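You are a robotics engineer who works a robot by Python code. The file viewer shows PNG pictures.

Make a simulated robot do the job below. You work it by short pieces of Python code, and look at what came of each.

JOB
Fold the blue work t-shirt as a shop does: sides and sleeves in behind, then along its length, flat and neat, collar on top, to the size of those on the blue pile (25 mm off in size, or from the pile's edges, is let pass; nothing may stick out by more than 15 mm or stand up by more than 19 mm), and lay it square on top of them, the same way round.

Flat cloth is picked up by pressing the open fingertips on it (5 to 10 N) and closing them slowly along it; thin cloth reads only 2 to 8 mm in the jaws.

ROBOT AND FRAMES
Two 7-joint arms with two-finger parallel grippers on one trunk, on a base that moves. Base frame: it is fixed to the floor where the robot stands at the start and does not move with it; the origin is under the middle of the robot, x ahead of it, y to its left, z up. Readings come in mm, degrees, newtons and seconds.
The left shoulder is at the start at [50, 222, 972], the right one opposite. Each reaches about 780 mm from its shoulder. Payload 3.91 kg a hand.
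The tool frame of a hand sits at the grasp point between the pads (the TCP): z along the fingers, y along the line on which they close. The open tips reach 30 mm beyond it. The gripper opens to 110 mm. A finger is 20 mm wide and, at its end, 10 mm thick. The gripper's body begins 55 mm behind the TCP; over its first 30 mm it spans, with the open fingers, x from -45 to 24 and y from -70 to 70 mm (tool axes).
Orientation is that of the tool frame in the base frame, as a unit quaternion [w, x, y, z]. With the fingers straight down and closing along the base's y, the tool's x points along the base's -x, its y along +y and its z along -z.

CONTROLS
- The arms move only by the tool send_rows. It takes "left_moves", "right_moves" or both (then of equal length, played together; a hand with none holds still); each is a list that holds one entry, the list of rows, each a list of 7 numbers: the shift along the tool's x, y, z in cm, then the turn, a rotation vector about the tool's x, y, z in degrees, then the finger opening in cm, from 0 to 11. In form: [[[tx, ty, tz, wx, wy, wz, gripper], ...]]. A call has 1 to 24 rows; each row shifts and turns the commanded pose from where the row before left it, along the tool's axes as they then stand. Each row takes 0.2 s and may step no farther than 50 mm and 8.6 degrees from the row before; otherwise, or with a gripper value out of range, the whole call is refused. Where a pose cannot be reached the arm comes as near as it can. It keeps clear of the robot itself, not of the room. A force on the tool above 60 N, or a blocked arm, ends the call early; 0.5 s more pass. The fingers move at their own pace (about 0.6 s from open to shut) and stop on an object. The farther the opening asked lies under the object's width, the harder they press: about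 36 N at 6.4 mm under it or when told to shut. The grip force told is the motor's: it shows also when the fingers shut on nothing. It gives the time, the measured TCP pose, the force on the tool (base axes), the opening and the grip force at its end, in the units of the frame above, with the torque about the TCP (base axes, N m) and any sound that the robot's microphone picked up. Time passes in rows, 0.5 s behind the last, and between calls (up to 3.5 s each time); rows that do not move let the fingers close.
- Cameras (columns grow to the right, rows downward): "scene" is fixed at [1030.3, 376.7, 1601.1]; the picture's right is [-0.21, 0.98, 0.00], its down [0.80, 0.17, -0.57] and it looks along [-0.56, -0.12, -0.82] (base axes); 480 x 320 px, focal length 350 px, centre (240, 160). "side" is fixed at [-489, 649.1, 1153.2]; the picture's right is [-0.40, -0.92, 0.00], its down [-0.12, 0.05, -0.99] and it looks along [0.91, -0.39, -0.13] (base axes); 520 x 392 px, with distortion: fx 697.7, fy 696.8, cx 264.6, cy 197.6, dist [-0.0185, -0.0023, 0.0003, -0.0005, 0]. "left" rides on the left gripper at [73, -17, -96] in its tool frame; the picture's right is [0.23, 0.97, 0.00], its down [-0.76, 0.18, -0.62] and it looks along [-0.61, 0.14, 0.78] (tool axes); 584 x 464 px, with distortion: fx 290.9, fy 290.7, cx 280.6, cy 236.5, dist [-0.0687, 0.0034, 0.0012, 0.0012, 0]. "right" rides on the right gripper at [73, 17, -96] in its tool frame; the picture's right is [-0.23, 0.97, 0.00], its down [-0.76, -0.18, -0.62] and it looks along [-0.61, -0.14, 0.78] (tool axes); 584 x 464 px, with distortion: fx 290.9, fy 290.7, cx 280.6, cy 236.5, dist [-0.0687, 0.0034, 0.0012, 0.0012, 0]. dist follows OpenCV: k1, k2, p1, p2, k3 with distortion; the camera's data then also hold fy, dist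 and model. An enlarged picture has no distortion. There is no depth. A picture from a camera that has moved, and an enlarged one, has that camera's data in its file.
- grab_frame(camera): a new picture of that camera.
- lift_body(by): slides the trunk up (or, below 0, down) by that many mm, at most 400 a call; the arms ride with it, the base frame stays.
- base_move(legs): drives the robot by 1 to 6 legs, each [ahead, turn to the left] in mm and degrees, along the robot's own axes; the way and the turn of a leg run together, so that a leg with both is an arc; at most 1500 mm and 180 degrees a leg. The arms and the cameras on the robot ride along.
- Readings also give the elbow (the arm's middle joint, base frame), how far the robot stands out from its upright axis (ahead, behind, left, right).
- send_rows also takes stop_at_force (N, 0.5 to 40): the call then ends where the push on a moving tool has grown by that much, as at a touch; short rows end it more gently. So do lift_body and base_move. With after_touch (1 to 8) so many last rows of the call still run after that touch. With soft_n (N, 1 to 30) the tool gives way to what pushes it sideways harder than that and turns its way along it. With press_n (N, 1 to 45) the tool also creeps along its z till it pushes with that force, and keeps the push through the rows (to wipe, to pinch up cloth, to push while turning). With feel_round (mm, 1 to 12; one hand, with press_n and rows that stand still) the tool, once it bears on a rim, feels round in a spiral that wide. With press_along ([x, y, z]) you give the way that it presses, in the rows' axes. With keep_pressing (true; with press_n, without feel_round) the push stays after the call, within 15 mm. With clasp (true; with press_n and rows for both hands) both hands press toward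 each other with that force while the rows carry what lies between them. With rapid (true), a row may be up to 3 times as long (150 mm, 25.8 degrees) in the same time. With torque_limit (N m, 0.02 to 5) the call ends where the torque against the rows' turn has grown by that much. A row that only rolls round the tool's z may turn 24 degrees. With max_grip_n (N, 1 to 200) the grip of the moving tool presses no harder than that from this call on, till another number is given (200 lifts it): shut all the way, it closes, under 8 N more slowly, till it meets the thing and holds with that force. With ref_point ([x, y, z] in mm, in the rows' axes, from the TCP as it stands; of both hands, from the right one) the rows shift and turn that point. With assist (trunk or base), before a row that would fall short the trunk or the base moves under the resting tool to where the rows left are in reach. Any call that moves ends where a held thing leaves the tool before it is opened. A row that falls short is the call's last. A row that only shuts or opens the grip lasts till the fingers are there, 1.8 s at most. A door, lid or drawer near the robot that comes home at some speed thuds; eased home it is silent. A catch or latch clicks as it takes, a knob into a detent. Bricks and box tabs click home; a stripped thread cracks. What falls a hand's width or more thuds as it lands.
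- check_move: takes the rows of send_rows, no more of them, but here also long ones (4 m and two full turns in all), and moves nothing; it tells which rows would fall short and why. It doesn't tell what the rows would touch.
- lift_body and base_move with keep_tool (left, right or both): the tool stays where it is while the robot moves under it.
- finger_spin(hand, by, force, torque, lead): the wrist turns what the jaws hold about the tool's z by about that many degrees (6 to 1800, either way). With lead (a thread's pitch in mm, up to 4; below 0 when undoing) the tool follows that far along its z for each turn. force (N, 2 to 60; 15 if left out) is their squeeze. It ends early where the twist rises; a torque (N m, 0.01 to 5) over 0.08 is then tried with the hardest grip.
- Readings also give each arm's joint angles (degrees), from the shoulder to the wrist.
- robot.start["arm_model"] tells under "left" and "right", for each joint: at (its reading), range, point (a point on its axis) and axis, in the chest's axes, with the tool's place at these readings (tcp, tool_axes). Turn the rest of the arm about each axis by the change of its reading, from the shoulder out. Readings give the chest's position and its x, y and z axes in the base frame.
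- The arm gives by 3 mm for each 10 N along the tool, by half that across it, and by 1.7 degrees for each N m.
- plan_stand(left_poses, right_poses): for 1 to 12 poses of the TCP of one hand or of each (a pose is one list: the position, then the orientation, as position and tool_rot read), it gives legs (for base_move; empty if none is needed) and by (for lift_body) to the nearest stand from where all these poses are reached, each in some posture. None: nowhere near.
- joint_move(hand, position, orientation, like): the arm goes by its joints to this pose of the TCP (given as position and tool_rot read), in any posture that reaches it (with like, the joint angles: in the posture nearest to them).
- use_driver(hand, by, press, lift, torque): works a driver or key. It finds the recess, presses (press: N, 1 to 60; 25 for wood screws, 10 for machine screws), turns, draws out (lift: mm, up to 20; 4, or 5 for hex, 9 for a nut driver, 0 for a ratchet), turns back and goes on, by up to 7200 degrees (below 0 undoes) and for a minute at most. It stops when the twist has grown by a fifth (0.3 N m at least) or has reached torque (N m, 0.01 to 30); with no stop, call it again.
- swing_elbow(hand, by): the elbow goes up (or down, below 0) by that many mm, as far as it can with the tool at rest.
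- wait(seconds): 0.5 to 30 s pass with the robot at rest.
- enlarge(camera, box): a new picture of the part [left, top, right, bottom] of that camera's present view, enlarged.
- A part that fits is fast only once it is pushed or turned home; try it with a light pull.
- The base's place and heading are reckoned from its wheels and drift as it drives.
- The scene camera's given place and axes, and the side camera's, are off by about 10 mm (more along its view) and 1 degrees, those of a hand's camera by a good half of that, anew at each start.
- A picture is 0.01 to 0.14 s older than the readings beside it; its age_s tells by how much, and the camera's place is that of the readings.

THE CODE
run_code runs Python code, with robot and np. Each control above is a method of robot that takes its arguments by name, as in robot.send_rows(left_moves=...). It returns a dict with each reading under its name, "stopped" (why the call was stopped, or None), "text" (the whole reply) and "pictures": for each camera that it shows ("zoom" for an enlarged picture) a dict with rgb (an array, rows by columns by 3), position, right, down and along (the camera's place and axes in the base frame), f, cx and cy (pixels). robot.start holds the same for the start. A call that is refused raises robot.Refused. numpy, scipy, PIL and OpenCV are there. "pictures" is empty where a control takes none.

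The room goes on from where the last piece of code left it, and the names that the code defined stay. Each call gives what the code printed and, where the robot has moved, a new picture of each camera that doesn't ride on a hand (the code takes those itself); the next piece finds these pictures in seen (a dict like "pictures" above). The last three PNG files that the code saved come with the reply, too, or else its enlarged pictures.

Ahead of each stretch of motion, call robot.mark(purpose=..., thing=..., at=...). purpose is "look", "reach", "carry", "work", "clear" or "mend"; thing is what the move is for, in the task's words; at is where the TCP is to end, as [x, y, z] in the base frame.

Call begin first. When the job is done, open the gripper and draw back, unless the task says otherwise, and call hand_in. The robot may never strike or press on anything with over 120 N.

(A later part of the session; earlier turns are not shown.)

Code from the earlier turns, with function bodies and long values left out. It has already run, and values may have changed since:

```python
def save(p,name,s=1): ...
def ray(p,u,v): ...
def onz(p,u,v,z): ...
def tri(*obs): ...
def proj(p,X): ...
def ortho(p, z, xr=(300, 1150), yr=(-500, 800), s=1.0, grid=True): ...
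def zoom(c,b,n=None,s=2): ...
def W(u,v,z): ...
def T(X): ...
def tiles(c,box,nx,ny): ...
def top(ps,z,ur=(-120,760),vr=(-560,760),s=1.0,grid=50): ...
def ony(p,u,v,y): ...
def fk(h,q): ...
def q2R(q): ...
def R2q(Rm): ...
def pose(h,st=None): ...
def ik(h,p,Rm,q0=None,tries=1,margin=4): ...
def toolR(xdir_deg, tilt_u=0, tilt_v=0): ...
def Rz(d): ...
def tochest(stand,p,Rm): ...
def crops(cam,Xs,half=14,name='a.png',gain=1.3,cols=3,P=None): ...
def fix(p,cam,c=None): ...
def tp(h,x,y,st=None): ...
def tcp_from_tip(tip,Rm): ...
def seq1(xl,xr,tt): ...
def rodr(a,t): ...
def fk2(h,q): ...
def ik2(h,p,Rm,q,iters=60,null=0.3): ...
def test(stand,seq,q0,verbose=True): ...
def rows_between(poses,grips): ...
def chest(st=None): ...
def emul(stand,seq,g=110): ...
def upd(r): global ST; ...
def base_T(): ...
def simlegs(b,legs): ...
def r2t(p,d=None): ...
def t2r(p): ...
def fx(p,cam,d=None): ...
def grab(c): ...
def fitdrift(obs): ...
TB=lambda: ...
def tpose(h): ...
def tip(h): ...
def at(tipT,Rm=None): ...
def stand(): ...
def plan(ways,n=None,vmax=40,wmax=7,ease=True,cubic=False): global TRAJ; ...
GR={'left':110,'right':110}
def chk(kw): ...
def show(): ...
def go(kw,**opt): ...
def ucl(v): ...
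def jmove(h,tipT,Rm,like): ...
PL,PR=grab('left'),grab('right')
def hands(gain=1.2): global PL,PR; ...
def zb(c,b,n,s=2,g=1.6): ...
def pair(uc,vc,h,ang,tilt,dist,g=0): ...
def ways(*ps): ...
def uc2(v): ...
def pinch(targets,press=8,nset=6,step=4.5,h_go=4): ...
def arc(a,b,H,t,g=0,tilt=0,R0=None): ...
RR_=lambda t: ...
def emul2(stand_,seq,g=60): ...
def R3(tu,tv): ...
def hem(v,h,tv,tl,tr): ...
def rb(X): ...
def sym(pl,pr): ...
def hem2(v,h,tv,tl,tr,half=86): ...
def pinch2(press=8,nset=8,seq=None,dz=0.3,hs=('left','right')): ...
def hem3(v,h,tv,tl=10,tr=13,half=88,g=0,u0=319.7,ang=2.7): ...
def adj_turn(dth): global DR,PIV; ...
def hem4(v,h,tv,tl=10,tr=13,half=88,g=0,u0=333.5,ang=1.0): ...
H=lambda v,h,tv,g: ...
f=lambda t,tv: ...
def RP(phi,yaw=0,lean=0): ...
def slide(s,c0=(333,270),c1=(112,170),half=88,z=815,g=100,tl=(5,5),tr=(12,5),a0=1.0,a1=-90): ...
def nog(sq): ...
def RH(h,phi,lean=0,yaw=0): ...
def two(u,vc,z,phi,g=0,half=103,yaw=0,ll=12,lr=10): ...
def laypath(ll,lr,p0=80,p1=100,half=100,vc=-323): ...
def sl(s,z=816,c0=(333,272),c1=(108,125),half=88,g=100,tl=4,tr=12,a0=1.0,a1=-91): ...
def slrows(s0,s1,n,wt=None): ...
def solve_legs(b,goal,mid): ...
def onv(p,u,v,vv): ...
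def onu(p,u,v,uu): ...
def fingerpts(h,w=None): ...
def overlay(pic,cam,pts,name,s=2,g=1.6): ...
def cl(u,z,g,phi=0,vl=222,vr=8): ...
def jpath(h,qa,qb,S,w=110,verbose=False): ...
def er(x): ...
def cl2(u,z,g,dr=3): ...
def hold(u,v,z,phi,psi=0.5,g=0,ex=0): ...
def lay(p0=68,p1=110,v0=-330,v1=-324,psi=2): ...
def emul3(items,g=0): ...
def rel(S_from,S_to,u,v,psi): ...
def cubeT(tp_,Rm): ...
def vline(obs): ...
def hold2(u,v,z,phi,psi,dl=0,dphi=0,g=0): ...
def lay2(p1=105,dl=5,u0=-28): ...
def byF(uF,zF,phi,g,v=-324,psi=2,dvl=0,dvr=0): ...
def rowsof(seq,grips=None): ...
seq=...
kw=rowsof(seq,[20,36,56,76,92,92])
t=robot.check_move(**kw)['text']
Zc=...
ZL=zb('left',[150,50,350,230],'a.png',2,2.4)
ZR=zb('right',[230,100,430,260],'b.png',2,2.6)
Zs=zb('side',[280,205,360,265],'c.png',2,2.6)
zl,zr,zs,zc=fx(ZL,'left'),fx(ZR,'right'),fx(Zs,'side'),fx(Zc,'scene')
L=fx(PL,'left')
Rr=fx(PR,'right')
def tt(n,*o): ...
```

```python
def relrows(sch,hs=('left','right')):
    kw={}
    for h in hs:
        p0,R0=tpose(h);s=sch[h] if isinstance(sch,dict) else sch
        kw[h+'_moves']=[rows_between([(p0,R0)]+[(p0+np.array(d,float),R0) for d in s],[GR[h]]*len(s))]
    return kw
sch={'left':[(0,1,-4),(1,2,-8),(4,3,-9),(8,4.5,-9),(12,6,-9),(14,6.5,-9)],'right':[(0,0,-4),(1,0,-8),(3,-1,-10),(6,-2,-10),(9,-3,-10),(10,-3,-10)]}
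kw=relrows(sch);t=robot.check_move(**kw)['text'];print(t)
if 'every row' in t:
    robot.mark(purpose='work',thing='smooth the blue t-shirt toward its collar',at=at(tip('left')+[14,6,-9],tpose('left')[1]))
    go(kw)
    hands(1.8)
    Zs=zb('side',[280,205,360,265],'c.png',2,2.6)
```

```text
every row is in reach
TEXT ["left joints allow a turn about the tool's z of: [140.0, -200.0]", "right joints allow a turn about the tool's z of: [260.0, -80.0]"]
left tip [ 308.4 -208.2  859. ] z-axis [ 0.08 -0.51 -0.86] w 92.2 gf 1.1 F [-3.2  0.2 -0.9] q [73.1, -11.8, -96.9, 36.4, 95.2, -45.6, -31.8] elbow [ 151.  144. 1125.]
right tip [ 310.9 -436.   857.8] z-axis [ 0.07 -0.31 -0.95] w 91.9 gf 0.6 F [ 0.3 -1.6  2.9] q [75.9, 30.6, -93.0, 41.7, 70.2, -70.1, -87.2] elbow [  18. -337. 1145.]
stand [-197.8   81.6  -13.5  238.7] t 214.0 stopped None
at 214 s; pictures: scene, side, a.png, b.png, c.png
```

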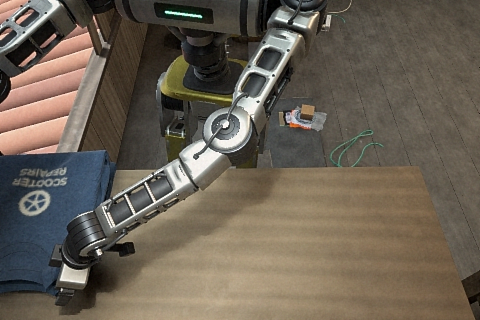

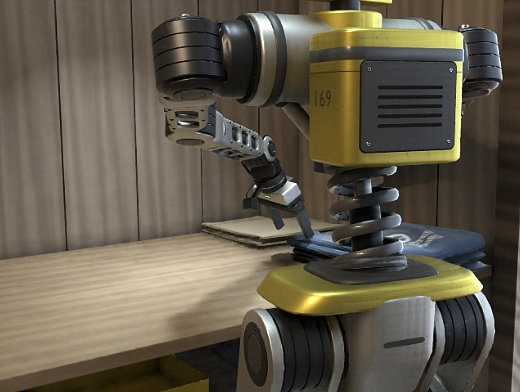

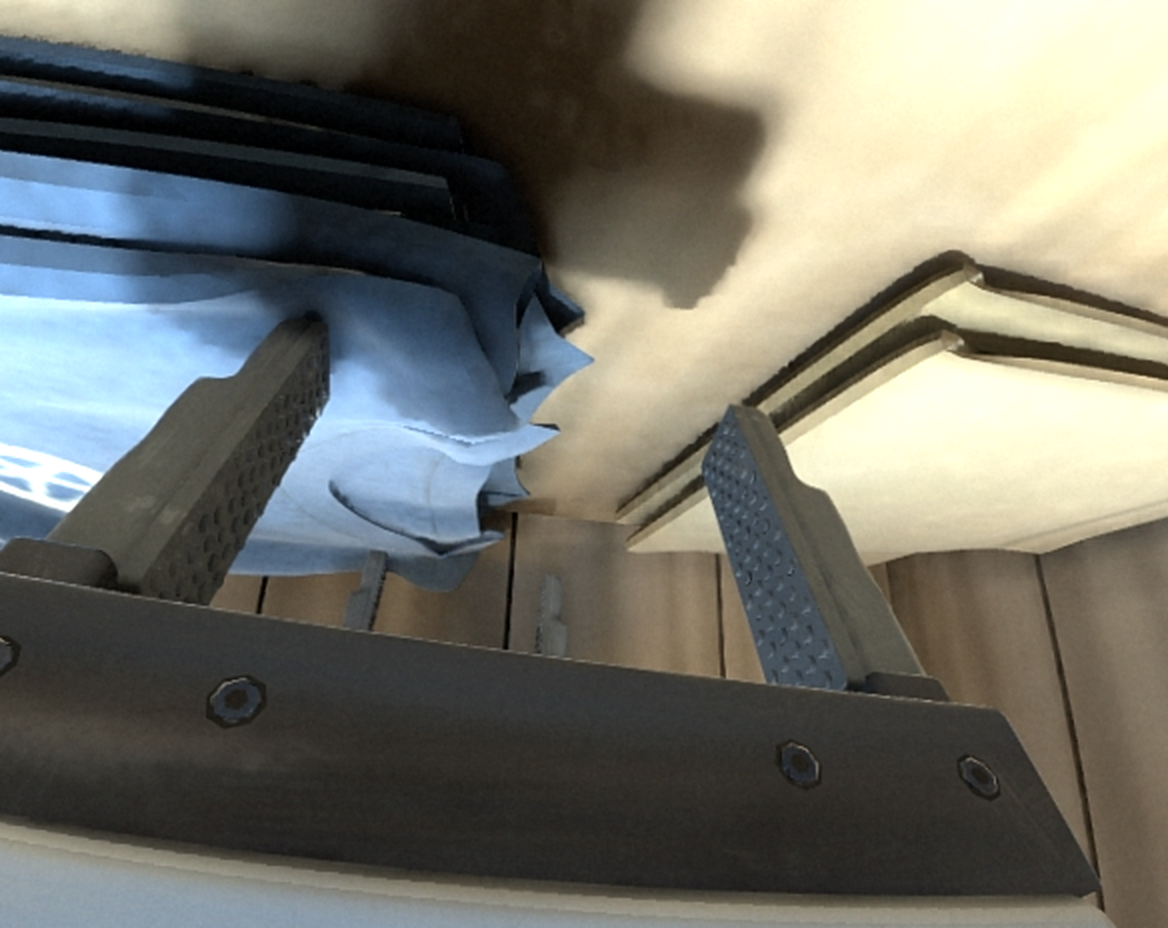

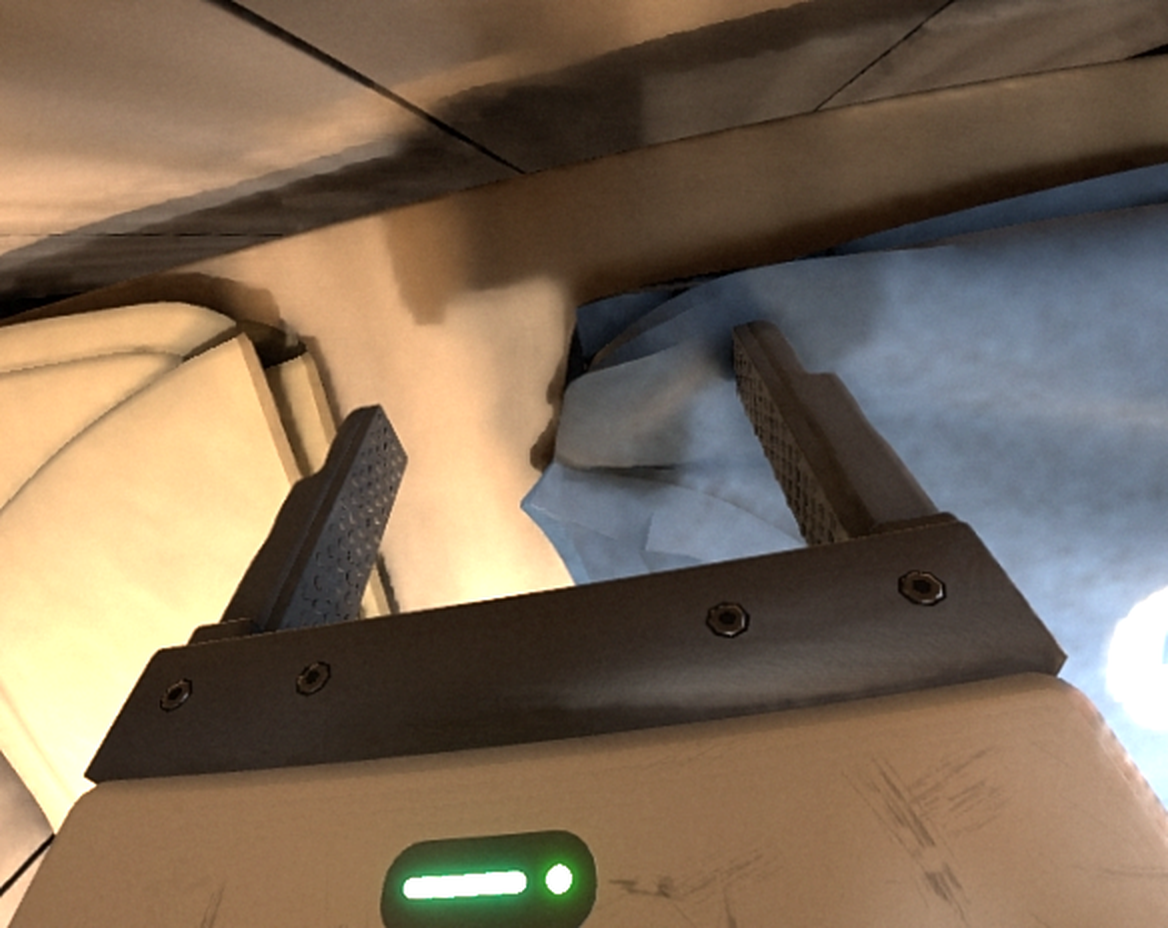

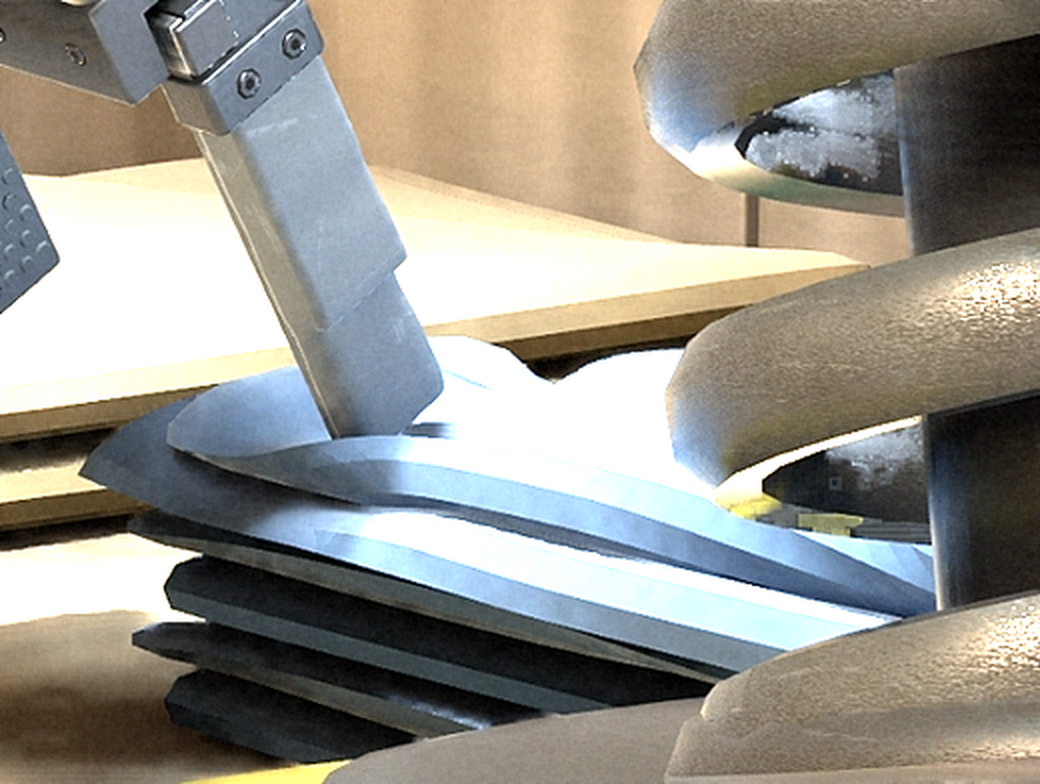

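```python
kw=relrows({'left':[(0,0,-2.5),(0,0,-4.5),(2,1,-4.5),(6,2.5,-4.5),(10,4,-4.5),(12,4.5,-4.5),(12,4.5,-4.5),(12,4.5,-4.5)]},('left',))
t=robot.check_move(**kw)['text'];print(t)
if 'every row' in t:
    go(kw)
    ZL=zb('left',[120,60,320,240],'a.png',2,2.4)
    Zs=zb('side',[280,205,360,265],'b.png',2,2.6)
    Za=zb('scene',[0,135,130,222],'c.png',2.4,2.3)
```

```text
every row is in reach
TEXT ["left joints allow a turn about the tool's z of: [130.0, -210.0]"]
left tip [ 317.8 -204.6  855.8] z-axis [ 0.07 -0.51 -0.86] w 92.4 gf 0.8 F [-4.7 -0.5  2.5] q [72.1, -13.3, -94.6, 31.2, 96.8, -46.8, -37.1] elbow [ 146.  138. 1122.]
right tip [ 310.9 -435.7  857.9] z-axis [ 0.07 -0.31 -0.95] w 91.9 gf 0.0 F [ 0.6 -1.2  2.9] q [75.9, 30.7, -93.0, 41.7, 70.1, -70.1, -87.1] elbow [  18. -337. 1145.]
stand [-198.    81.7  -13.5  238.7] t 216.0 stopped None
at 216 s; pictures: scene, side, a.png, b.png, c.png
```

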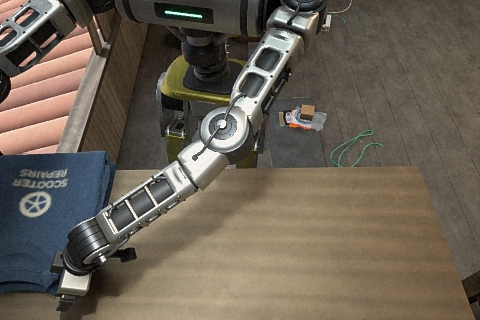

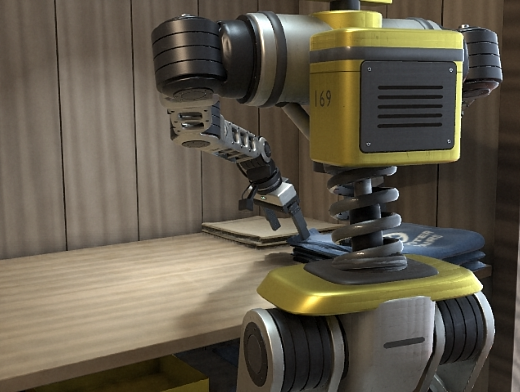

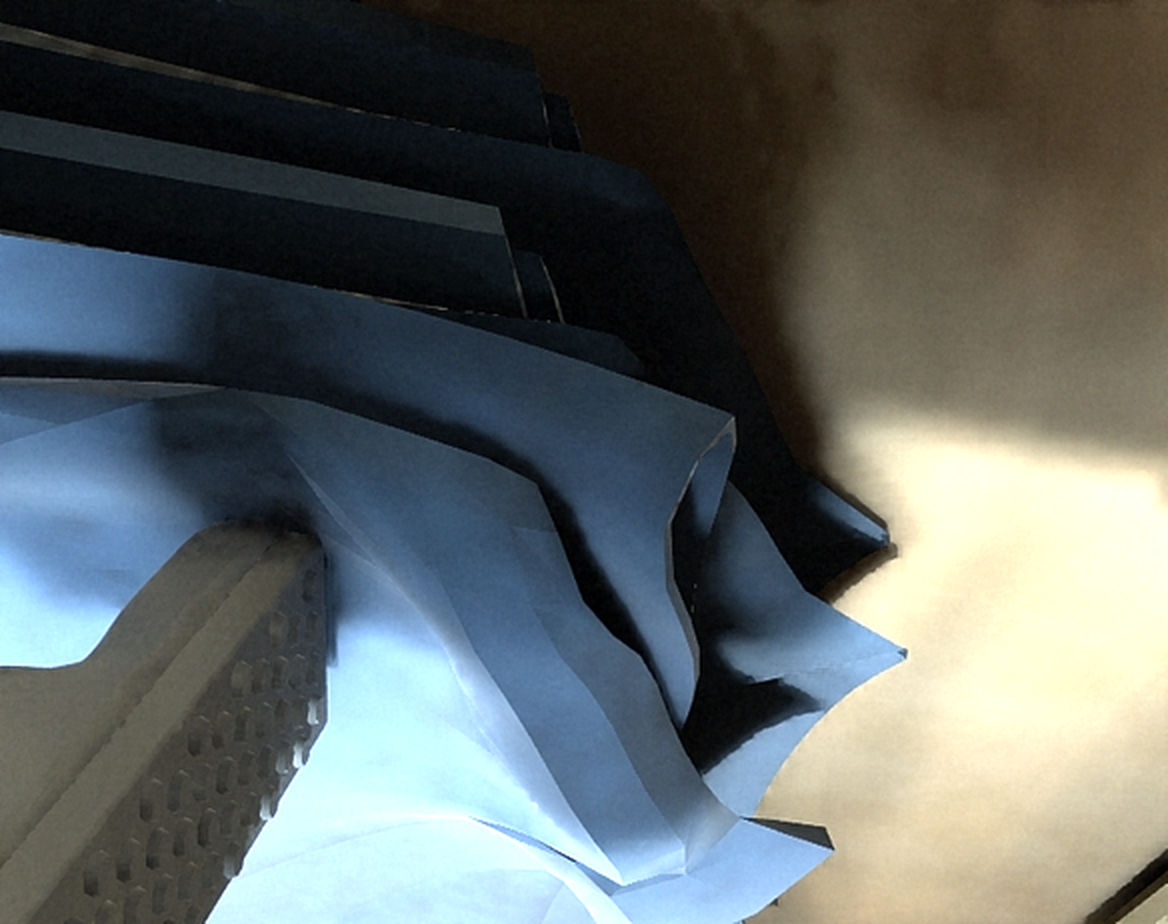

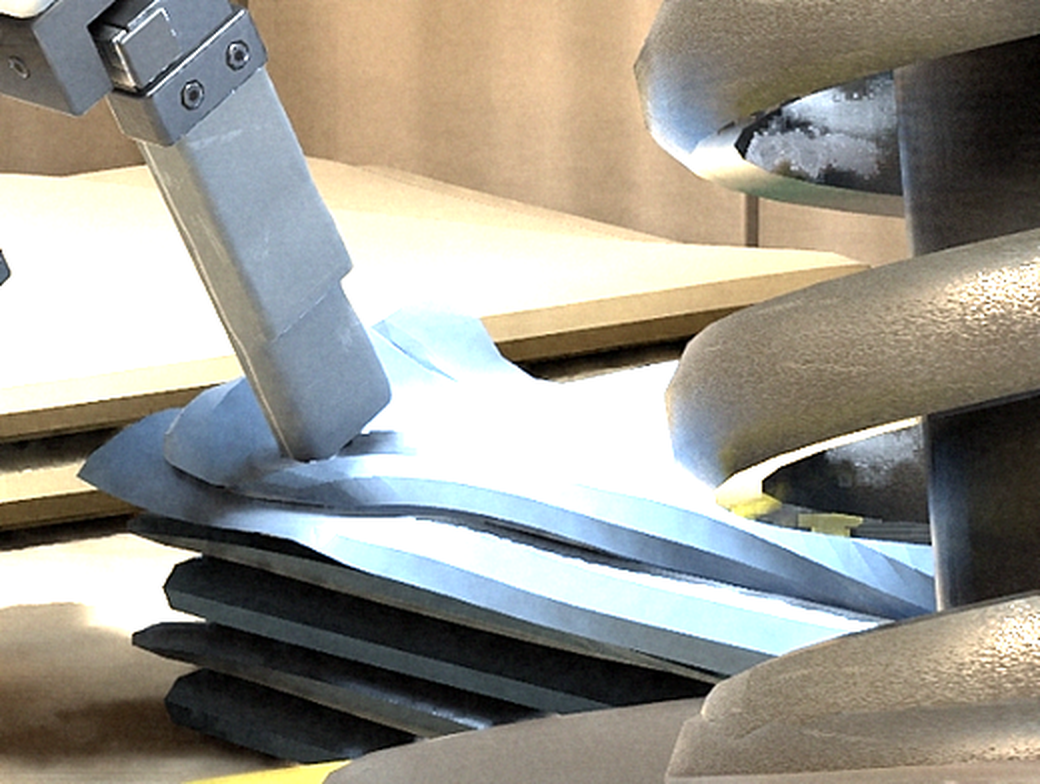

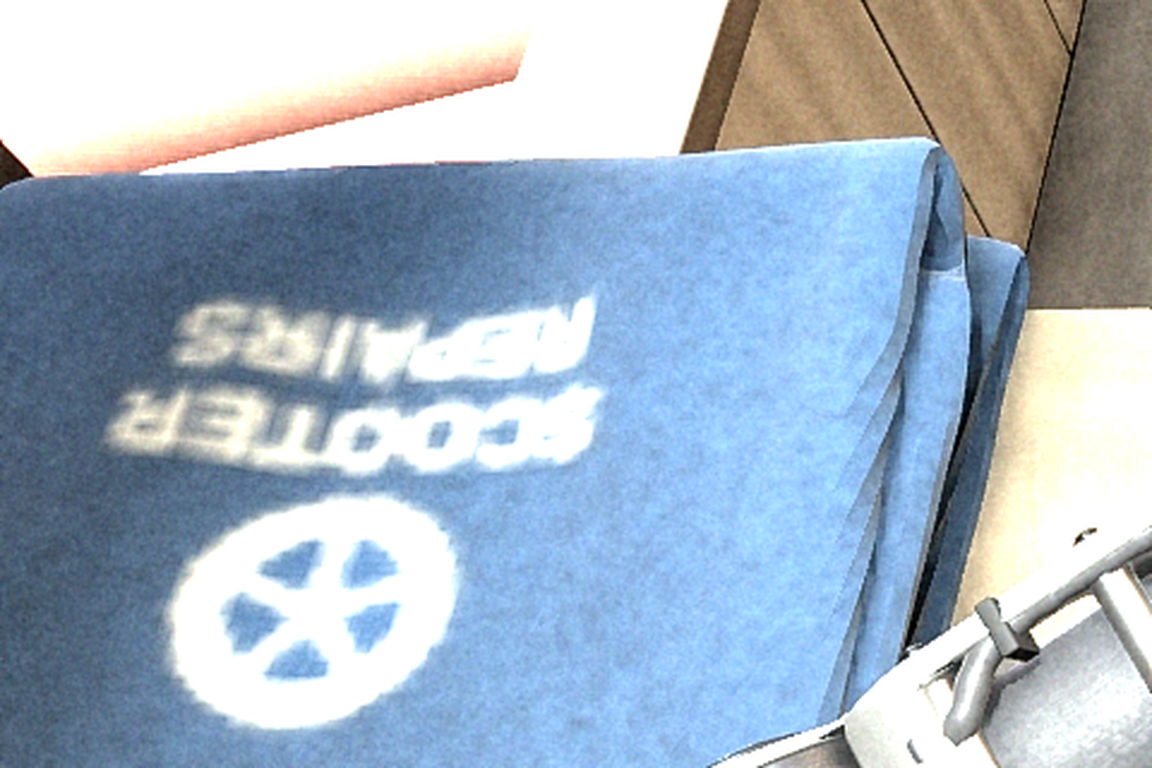

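```python
def contact(h,u,v,z,phi,lean,g,psi=2,which=-1):
    # pose whose chosen finger (which=-1 rear, +1 front, 0 between) has its lowest tip corner at (u,v,z)
    Rm=RH(h,phi,lean,psi);y=Rm[:,1]*np.sign(Rm[0,1]);x=Rm[:,0]*np.sign(Rm[1,0])
    if which==0: return (np.array([u,v,z],float)-9*x*np.sign(lean),Rm,g)
    off=which*(g/2+5)*y+9*x*np.sign(lean)
    return (np.array([u,v,z],float)-off,Rm,g)
for h in('left','right'):
    p,Rm=tip(h),tpose(h)[1];y=Rm[:,1]*np.sign(Rm[0,1]);x=Rm[:,0]*np.sign(Rm[1,0]);print(h,'contact now',(p-51*y+9*x).round(1))
w={'left':[contact('left',269,-197,862,83,30,84),contact('left',287,-196,876,78,28,64)],'right':[contact('right',263,-430,864,84,18,84),contact('right',292,-434,880,80,18,64)]}
kw=plan(w,n=5);t=robot.check_move(**kw)['text'];print(t)
if 'every row' in t:
    go(kw)
    hands(2.0)
    Zs=zb('side',[280,205,360,265],'c.png',2,2.6)
```

```text
left contact now [ 267.  -198.6  848. ]
right contact now [ 260.  -428.7  851.6]
left rows 5 max step 10 mm 2.6 deg
right rows 5 max step 11 mm 1.9 deg
every row is in reach
TEXT ["left joints allow a turn about the tool's z of: [150.0, -190.0]", "right joints allow a turn about the tool's z of: [260.0, -90.0]"]
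left tip [ 324.2 -201.9  886.5] z-axis [ 0.21 -0.46 -0.86] w 64.3 gf 0.0 F [-1.5  1.1 -1.2] q [78.8, -9.6, -101.9, 45.5, 85.8, -45.0, -19.6] elbow [ 163.  153. 1150.]
right tip [ 328.4 -441.8  889. ] z-axis [ 0.18 -0.31 -0.93] w 64.1 gf 0.1 F [ 0.4 -0.3  1.4] q [78.0, 34.3, -91.0, 47.0, 68.8, -67.9, -85.2] elbow [   8. -352. 1157.]
stand [-197.7   81.5  -13.5  238.7] t 217.7 stopped None
at 218 s; pictures: scene, side, a.png, b.png, c.png
```

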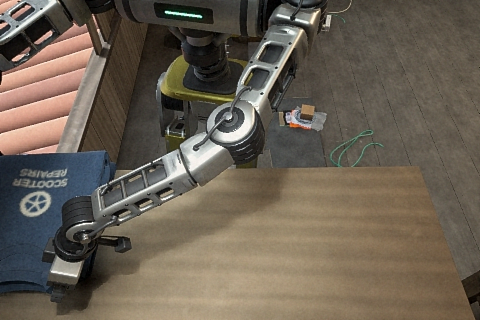

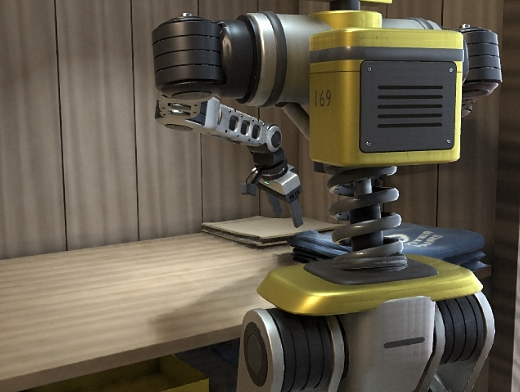

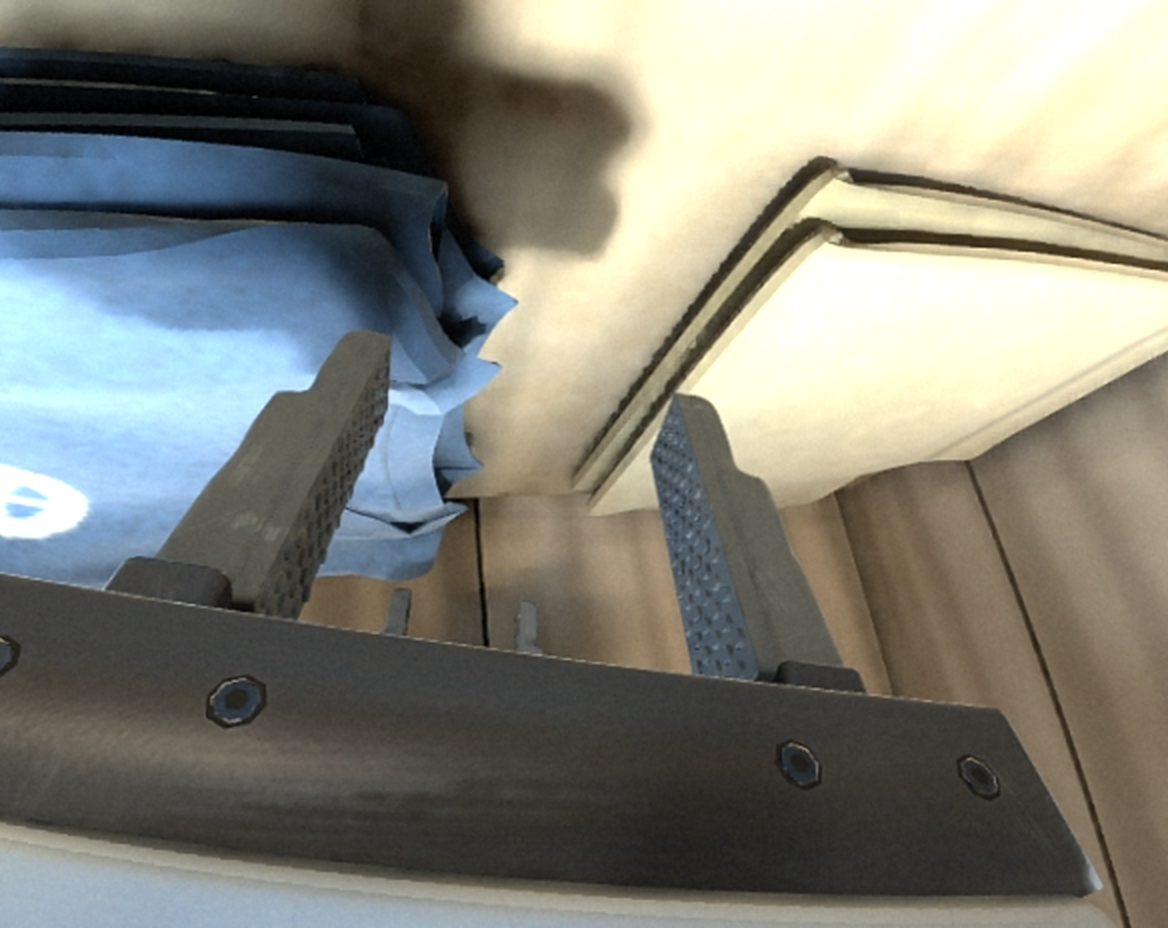

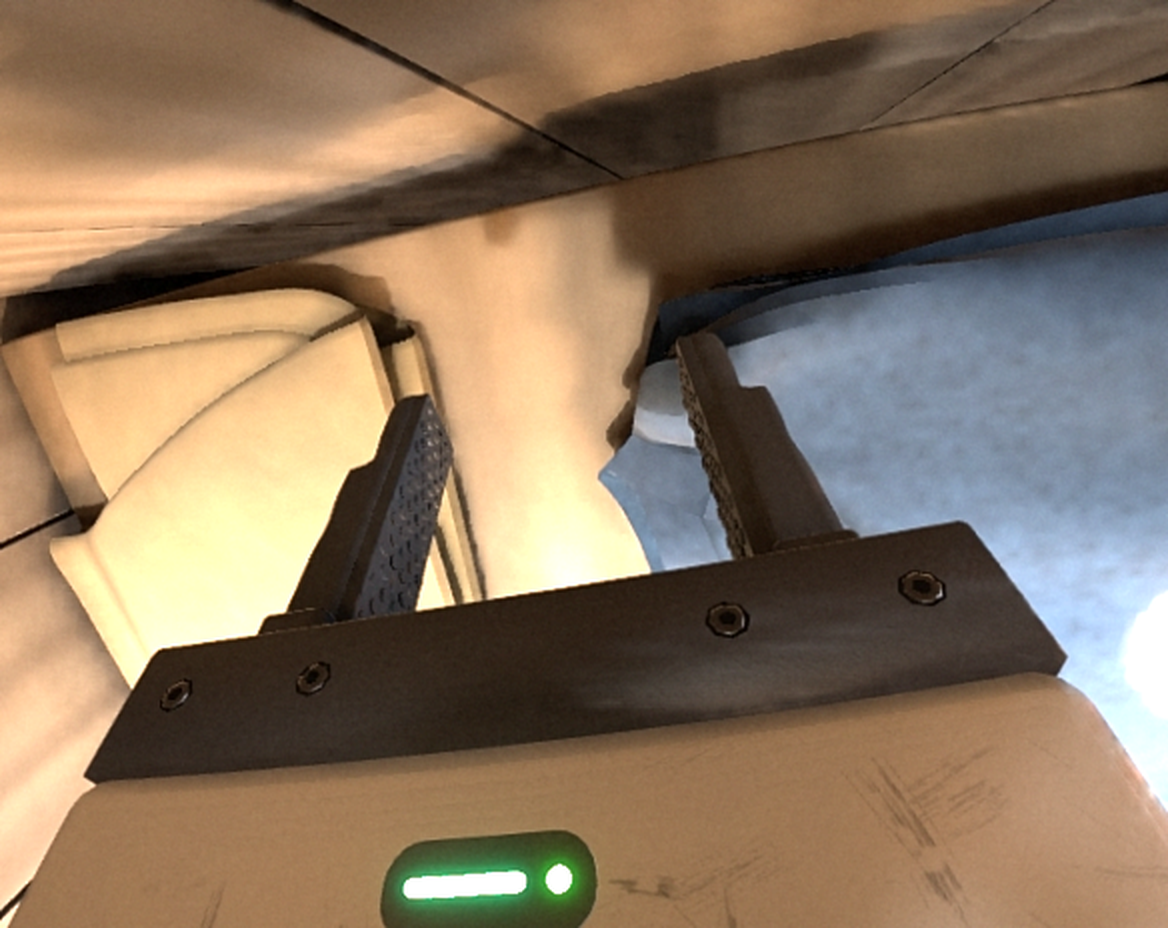

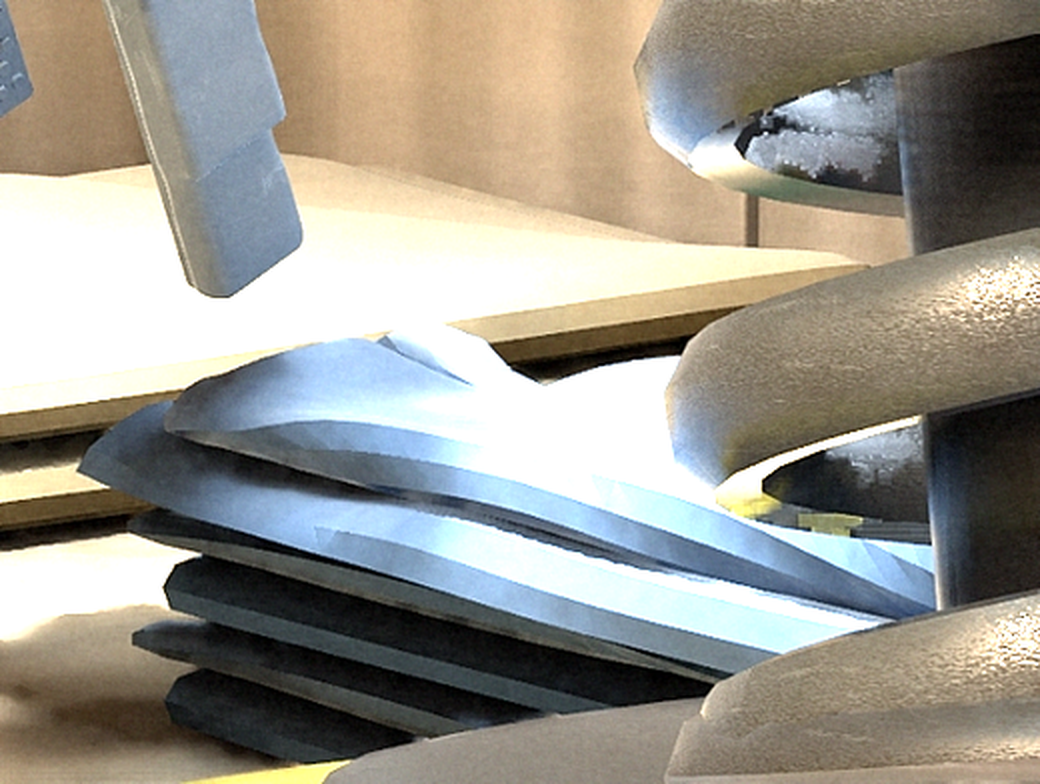

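```python
ZL=zb('left',[130,60,290,200],'a.png',2,3.0)
ZL2=zb('left',[170,190,270,300],'b.png',2,2.0)
Zc=zb('scene',[0,230,110,303],'c.png',2.4,2.6)
```

```text
at 218 s; pictures: a.png, b.png, c.png
```

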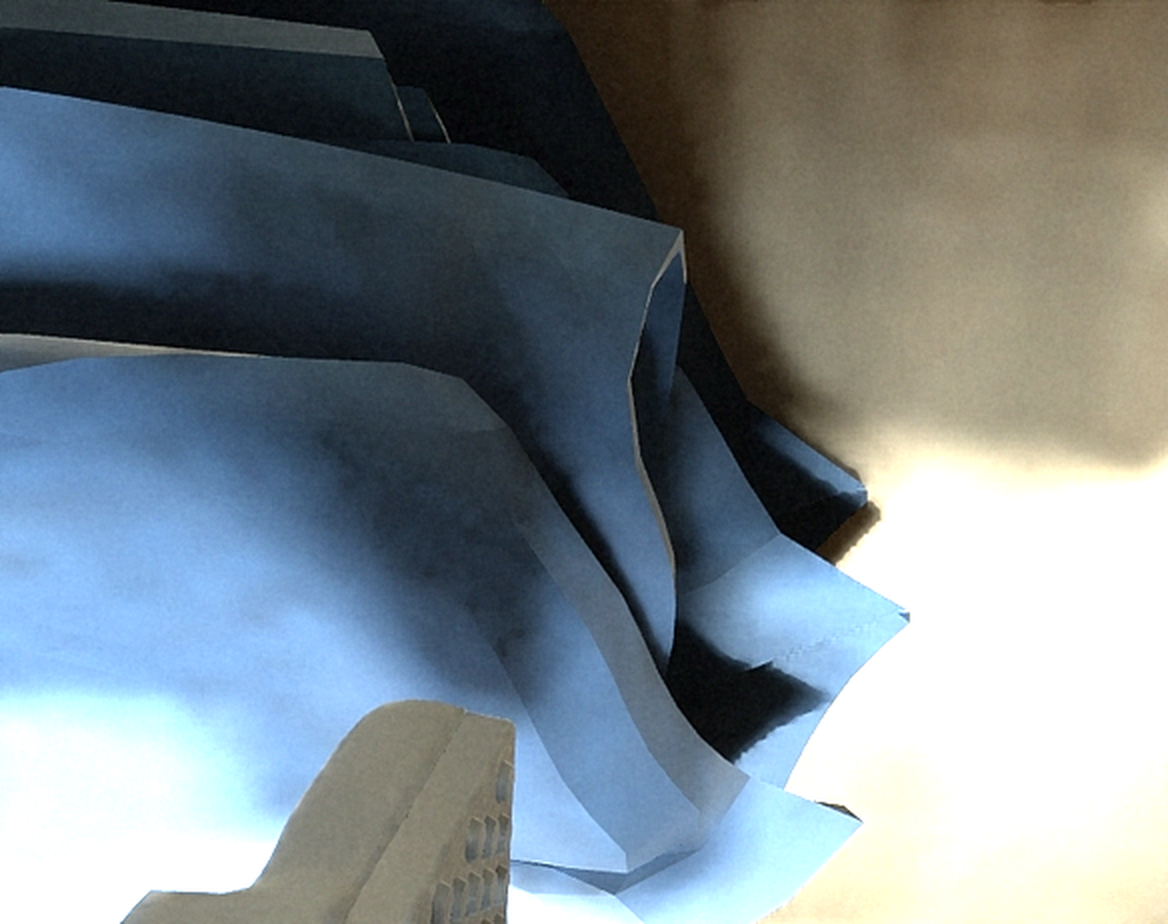

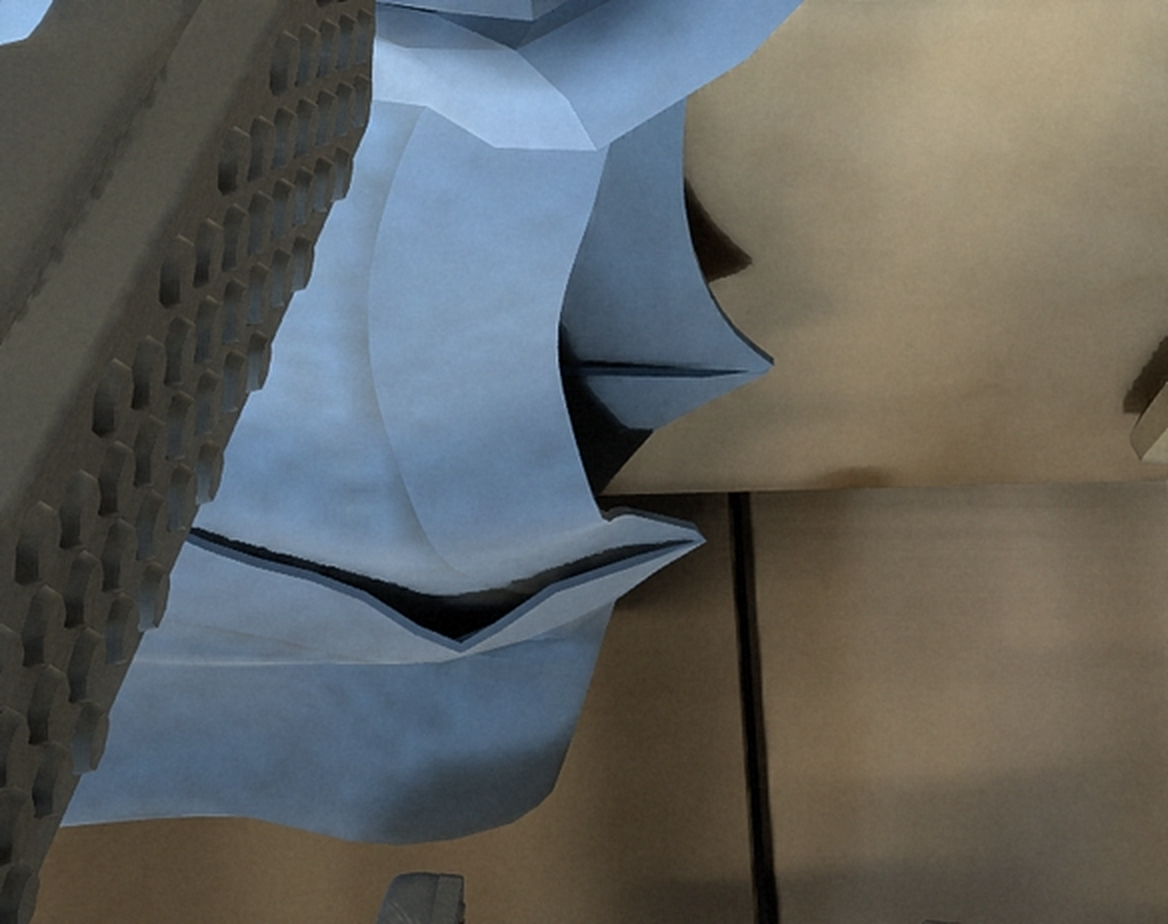

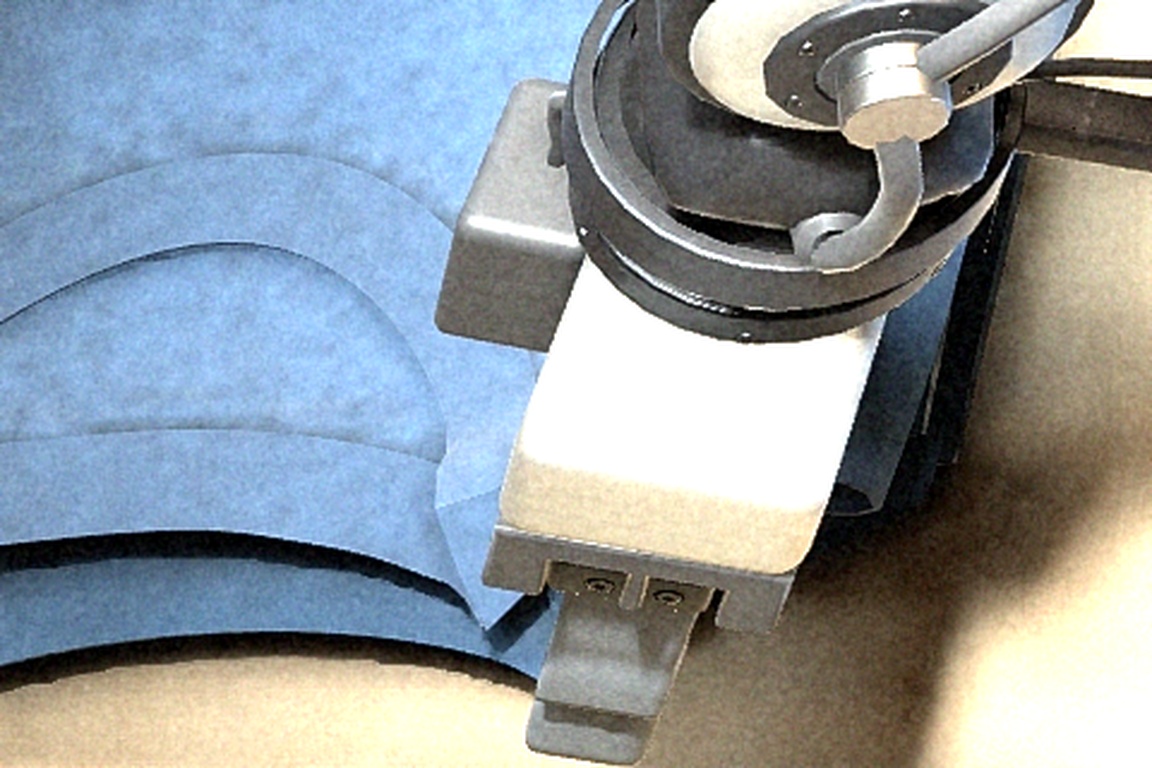

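```python
zl,zl2,zs,zc=fx(ZL,'left'),fx(ZL2,'left'),fx(Zs,'side'),fx(Zc,'scene');L=fx(PL,'left');Rr=fx(PR,'right')
tt('hem L corner',(zl,682/2,230/2),(zs,78/2,470/2))
tt('shoulder L',(zl,462/2,378/2),(zs,170/2,432/2))
tt('shoulder L 2',(zl,503/2,427/2),(zs,165/2,418/2))
tt('collar peak L',(zl2,597/2,150/2),(zc,437/2.4,507/2.4))
tt('neck L',(zl,862/2,820/2),(zc,487/2.4,630/2.4))
tt('bulge L',(zl,627/2,868/2),(zs,352/2,338/2))
tt('neck R',(zl2,705/2,540/2),(Rr,599/2,476/2))
tt('shoulder R tip',(zl2,553/2,790/2),(Rr,643/2,365/2))
print([onv(zl2,a/2,b/2,v).tolist() for a,b,v in((400,843,-440),(230,816,-445),(65,826,-448),(460,652,-400))])
print('shoulder line L',[onz(zl,a/2,b/2,z) is None or T(onz(zl,a/2,b/2,z)).round().tolist() for a,b,z in((570,520,852),(630,610,850),(700,735,846))])
ZR=zb('right',[280,130,440,260],'a.png',2,3.0)
ZL3=zb('left',[0,200,250,310],'b.png',2,2.0)
```

```text
hem L corner [ 303.9 -176.6  843.6] [1.0, 1.0]
shoulder L [ 288.6 -184.3  851.7] [0.8, 0.8]
shoulder L 2 [ 291.5 -185.9  853.8] [1.2, 1.2]
collar peak L [ 307.9 -263.6  855.5] [1.5, 1.5]
neck L [ 328.6 -254.2  841.1] [1.5, 1.5]
bulge L [ 300.8 -233.7  860.5] [1.1, 1.1]
neck R [ 331.2 -401.4  843.3] [2.9, 2.9]
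shoulder R tip [ 309.1 -443.5  866.4] [0.7, 0.7]
[[286.6, -440.0, 873.6], [263.1, -445.0, 867.0], [240.6, -448.0, 866.3], [295.3, -400.0, 857.7]]
shoulder line L [[296.0, -198.0, 852.0], [301.0, -211.0, 850.0], [308.0, -234.0, 846.0]]
at 218 s; pictures: a.png, b.png
```

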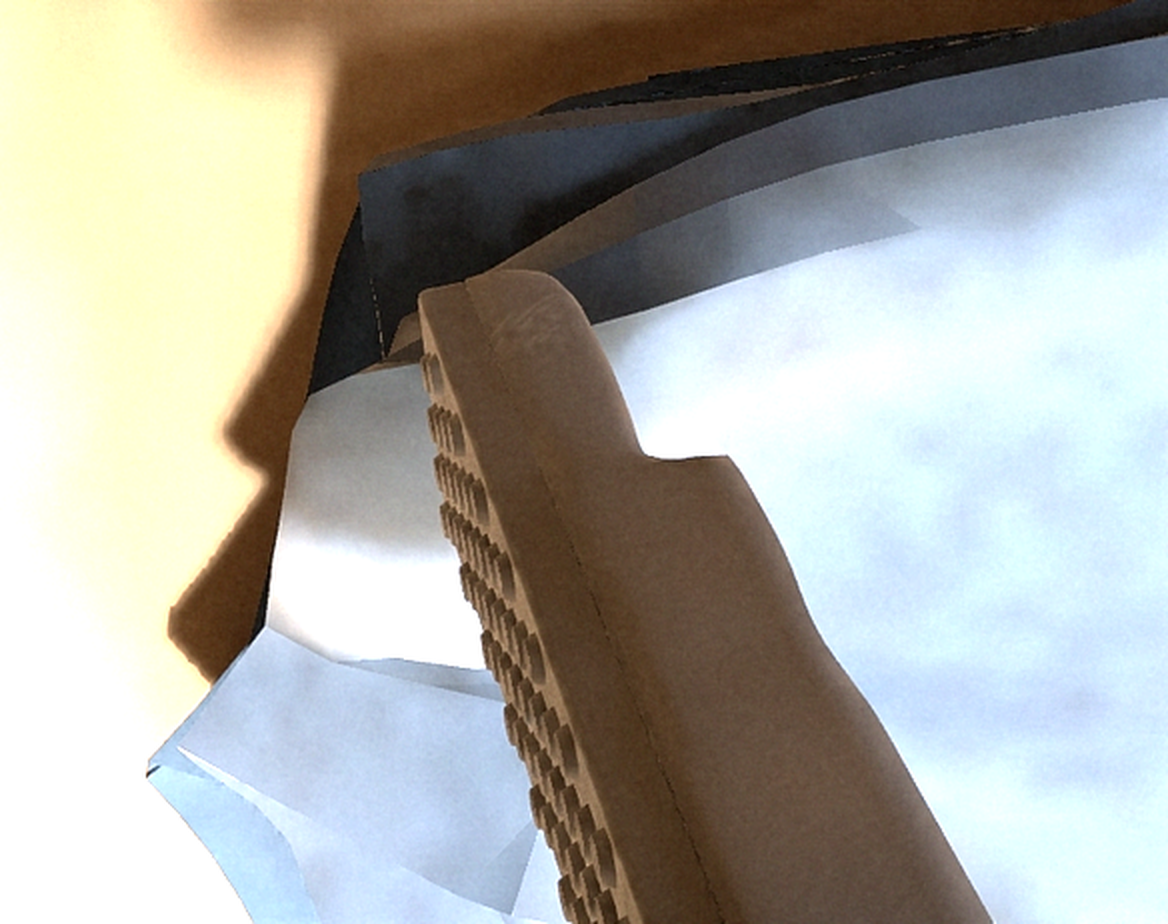

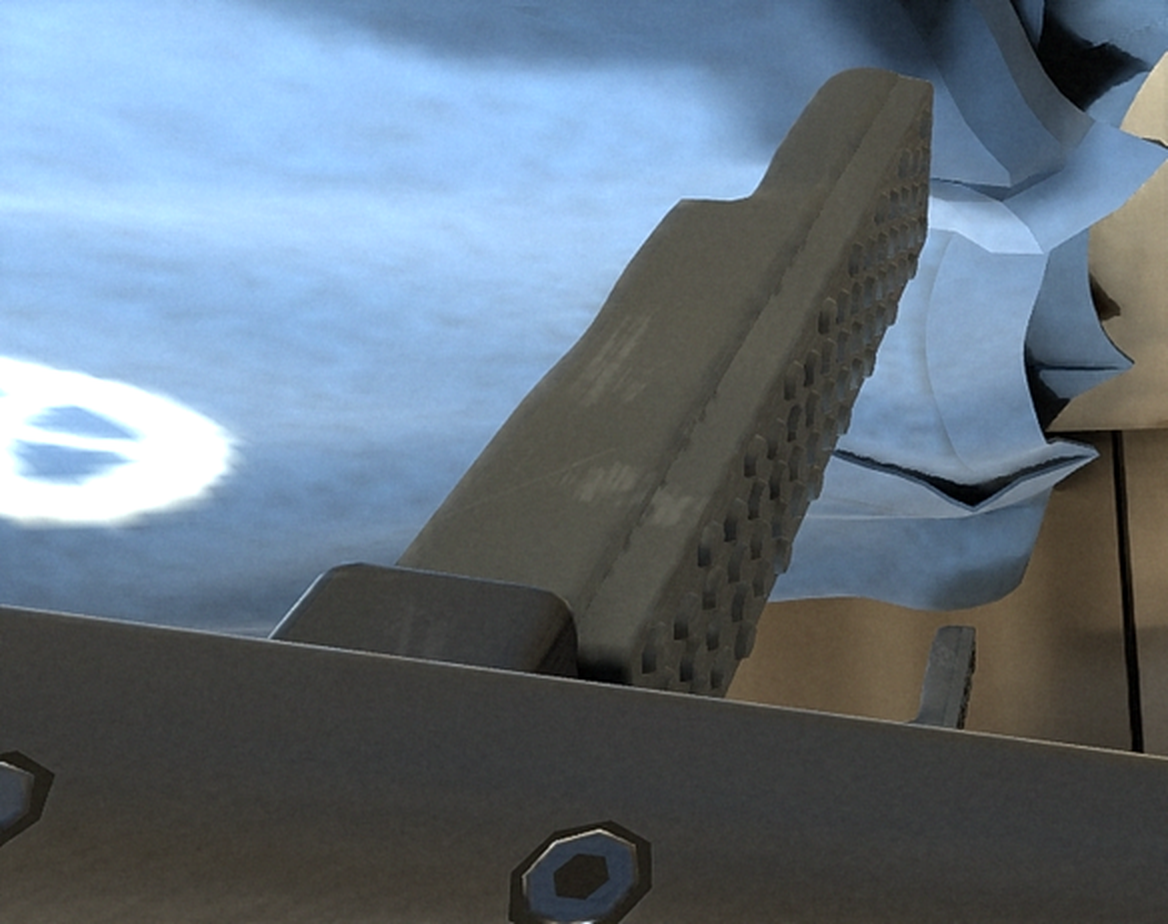

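```python
Lc=lambda u,v,z:contact('left',u,v,z,78,28,64);Rc=lambda u,v,z:contact('right',u,v,z,80,18,64)
seq=[{'left':Lc(*a),'right':Rc(*b)} for a,b in(((289,-197,868),(296,-434,873)),((290,-198,857),(299,-434,860)),((291,-198,849),(300,-434,850)),((291,-198,845.5),(300,-434,846)),((293,-197,845),(302,-435,845.5)),((297,-196,844.5),(305,-437,845)),((301,-194.5,844),(308,-439,844.5)),((303,-194,844),(309,-440,844.5)),((303,-194,844),(309,-440,844.5)),((303,-194,844),(309,-440,844.5)))]
kw=rowsof(seq);t=robot.check_move(**kw)['text'];print(t)
if 'every row' in t:
    robot.mark(purpose='work',thing='smooth the shoulders of the blue t-shirt flat',at=at(seq[-1]['left'][0],seq[-1]['left'][1]))
    go(kw)
    hands(2.0)
    Zs=zb('side',[280,205,360,265],'c.png',2,2.6)
```

```text
every row is in reach
TEXT ["left joints allow a turn about the tool's z of: [140.0, -200.0]", "right joints allow a turn about the tool's z of: [270.0, -80.0]"]
left tip [ 336.6 -201.9  858.1] z-axis [ 0.19 -0.47 -0.86] w 64.6 gf 0.3 F [-5.4  0.1  4.8] q [73.4, -13.7, -98.2, 32.7, 88.9, -43.9, -31.3] elbow [ 146.  136. 1127.]
right tip [ 345.2 -445.2  855.9] z-axis [ 0.18 -0.3  -0.94] w 63.8 gf 0.1 F [-0.7 -0.1  3.2] q [74.4, 24.5, -88.6, 27.7, 70.8, -62.5, -94.3] elbow [  36. -311. 1136.]
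stand [-198.4   82.1  -13.5  238.7] t 219.9 stopped None
at 220 s; pictures: scene, side, a.png, b.png, c.png
```

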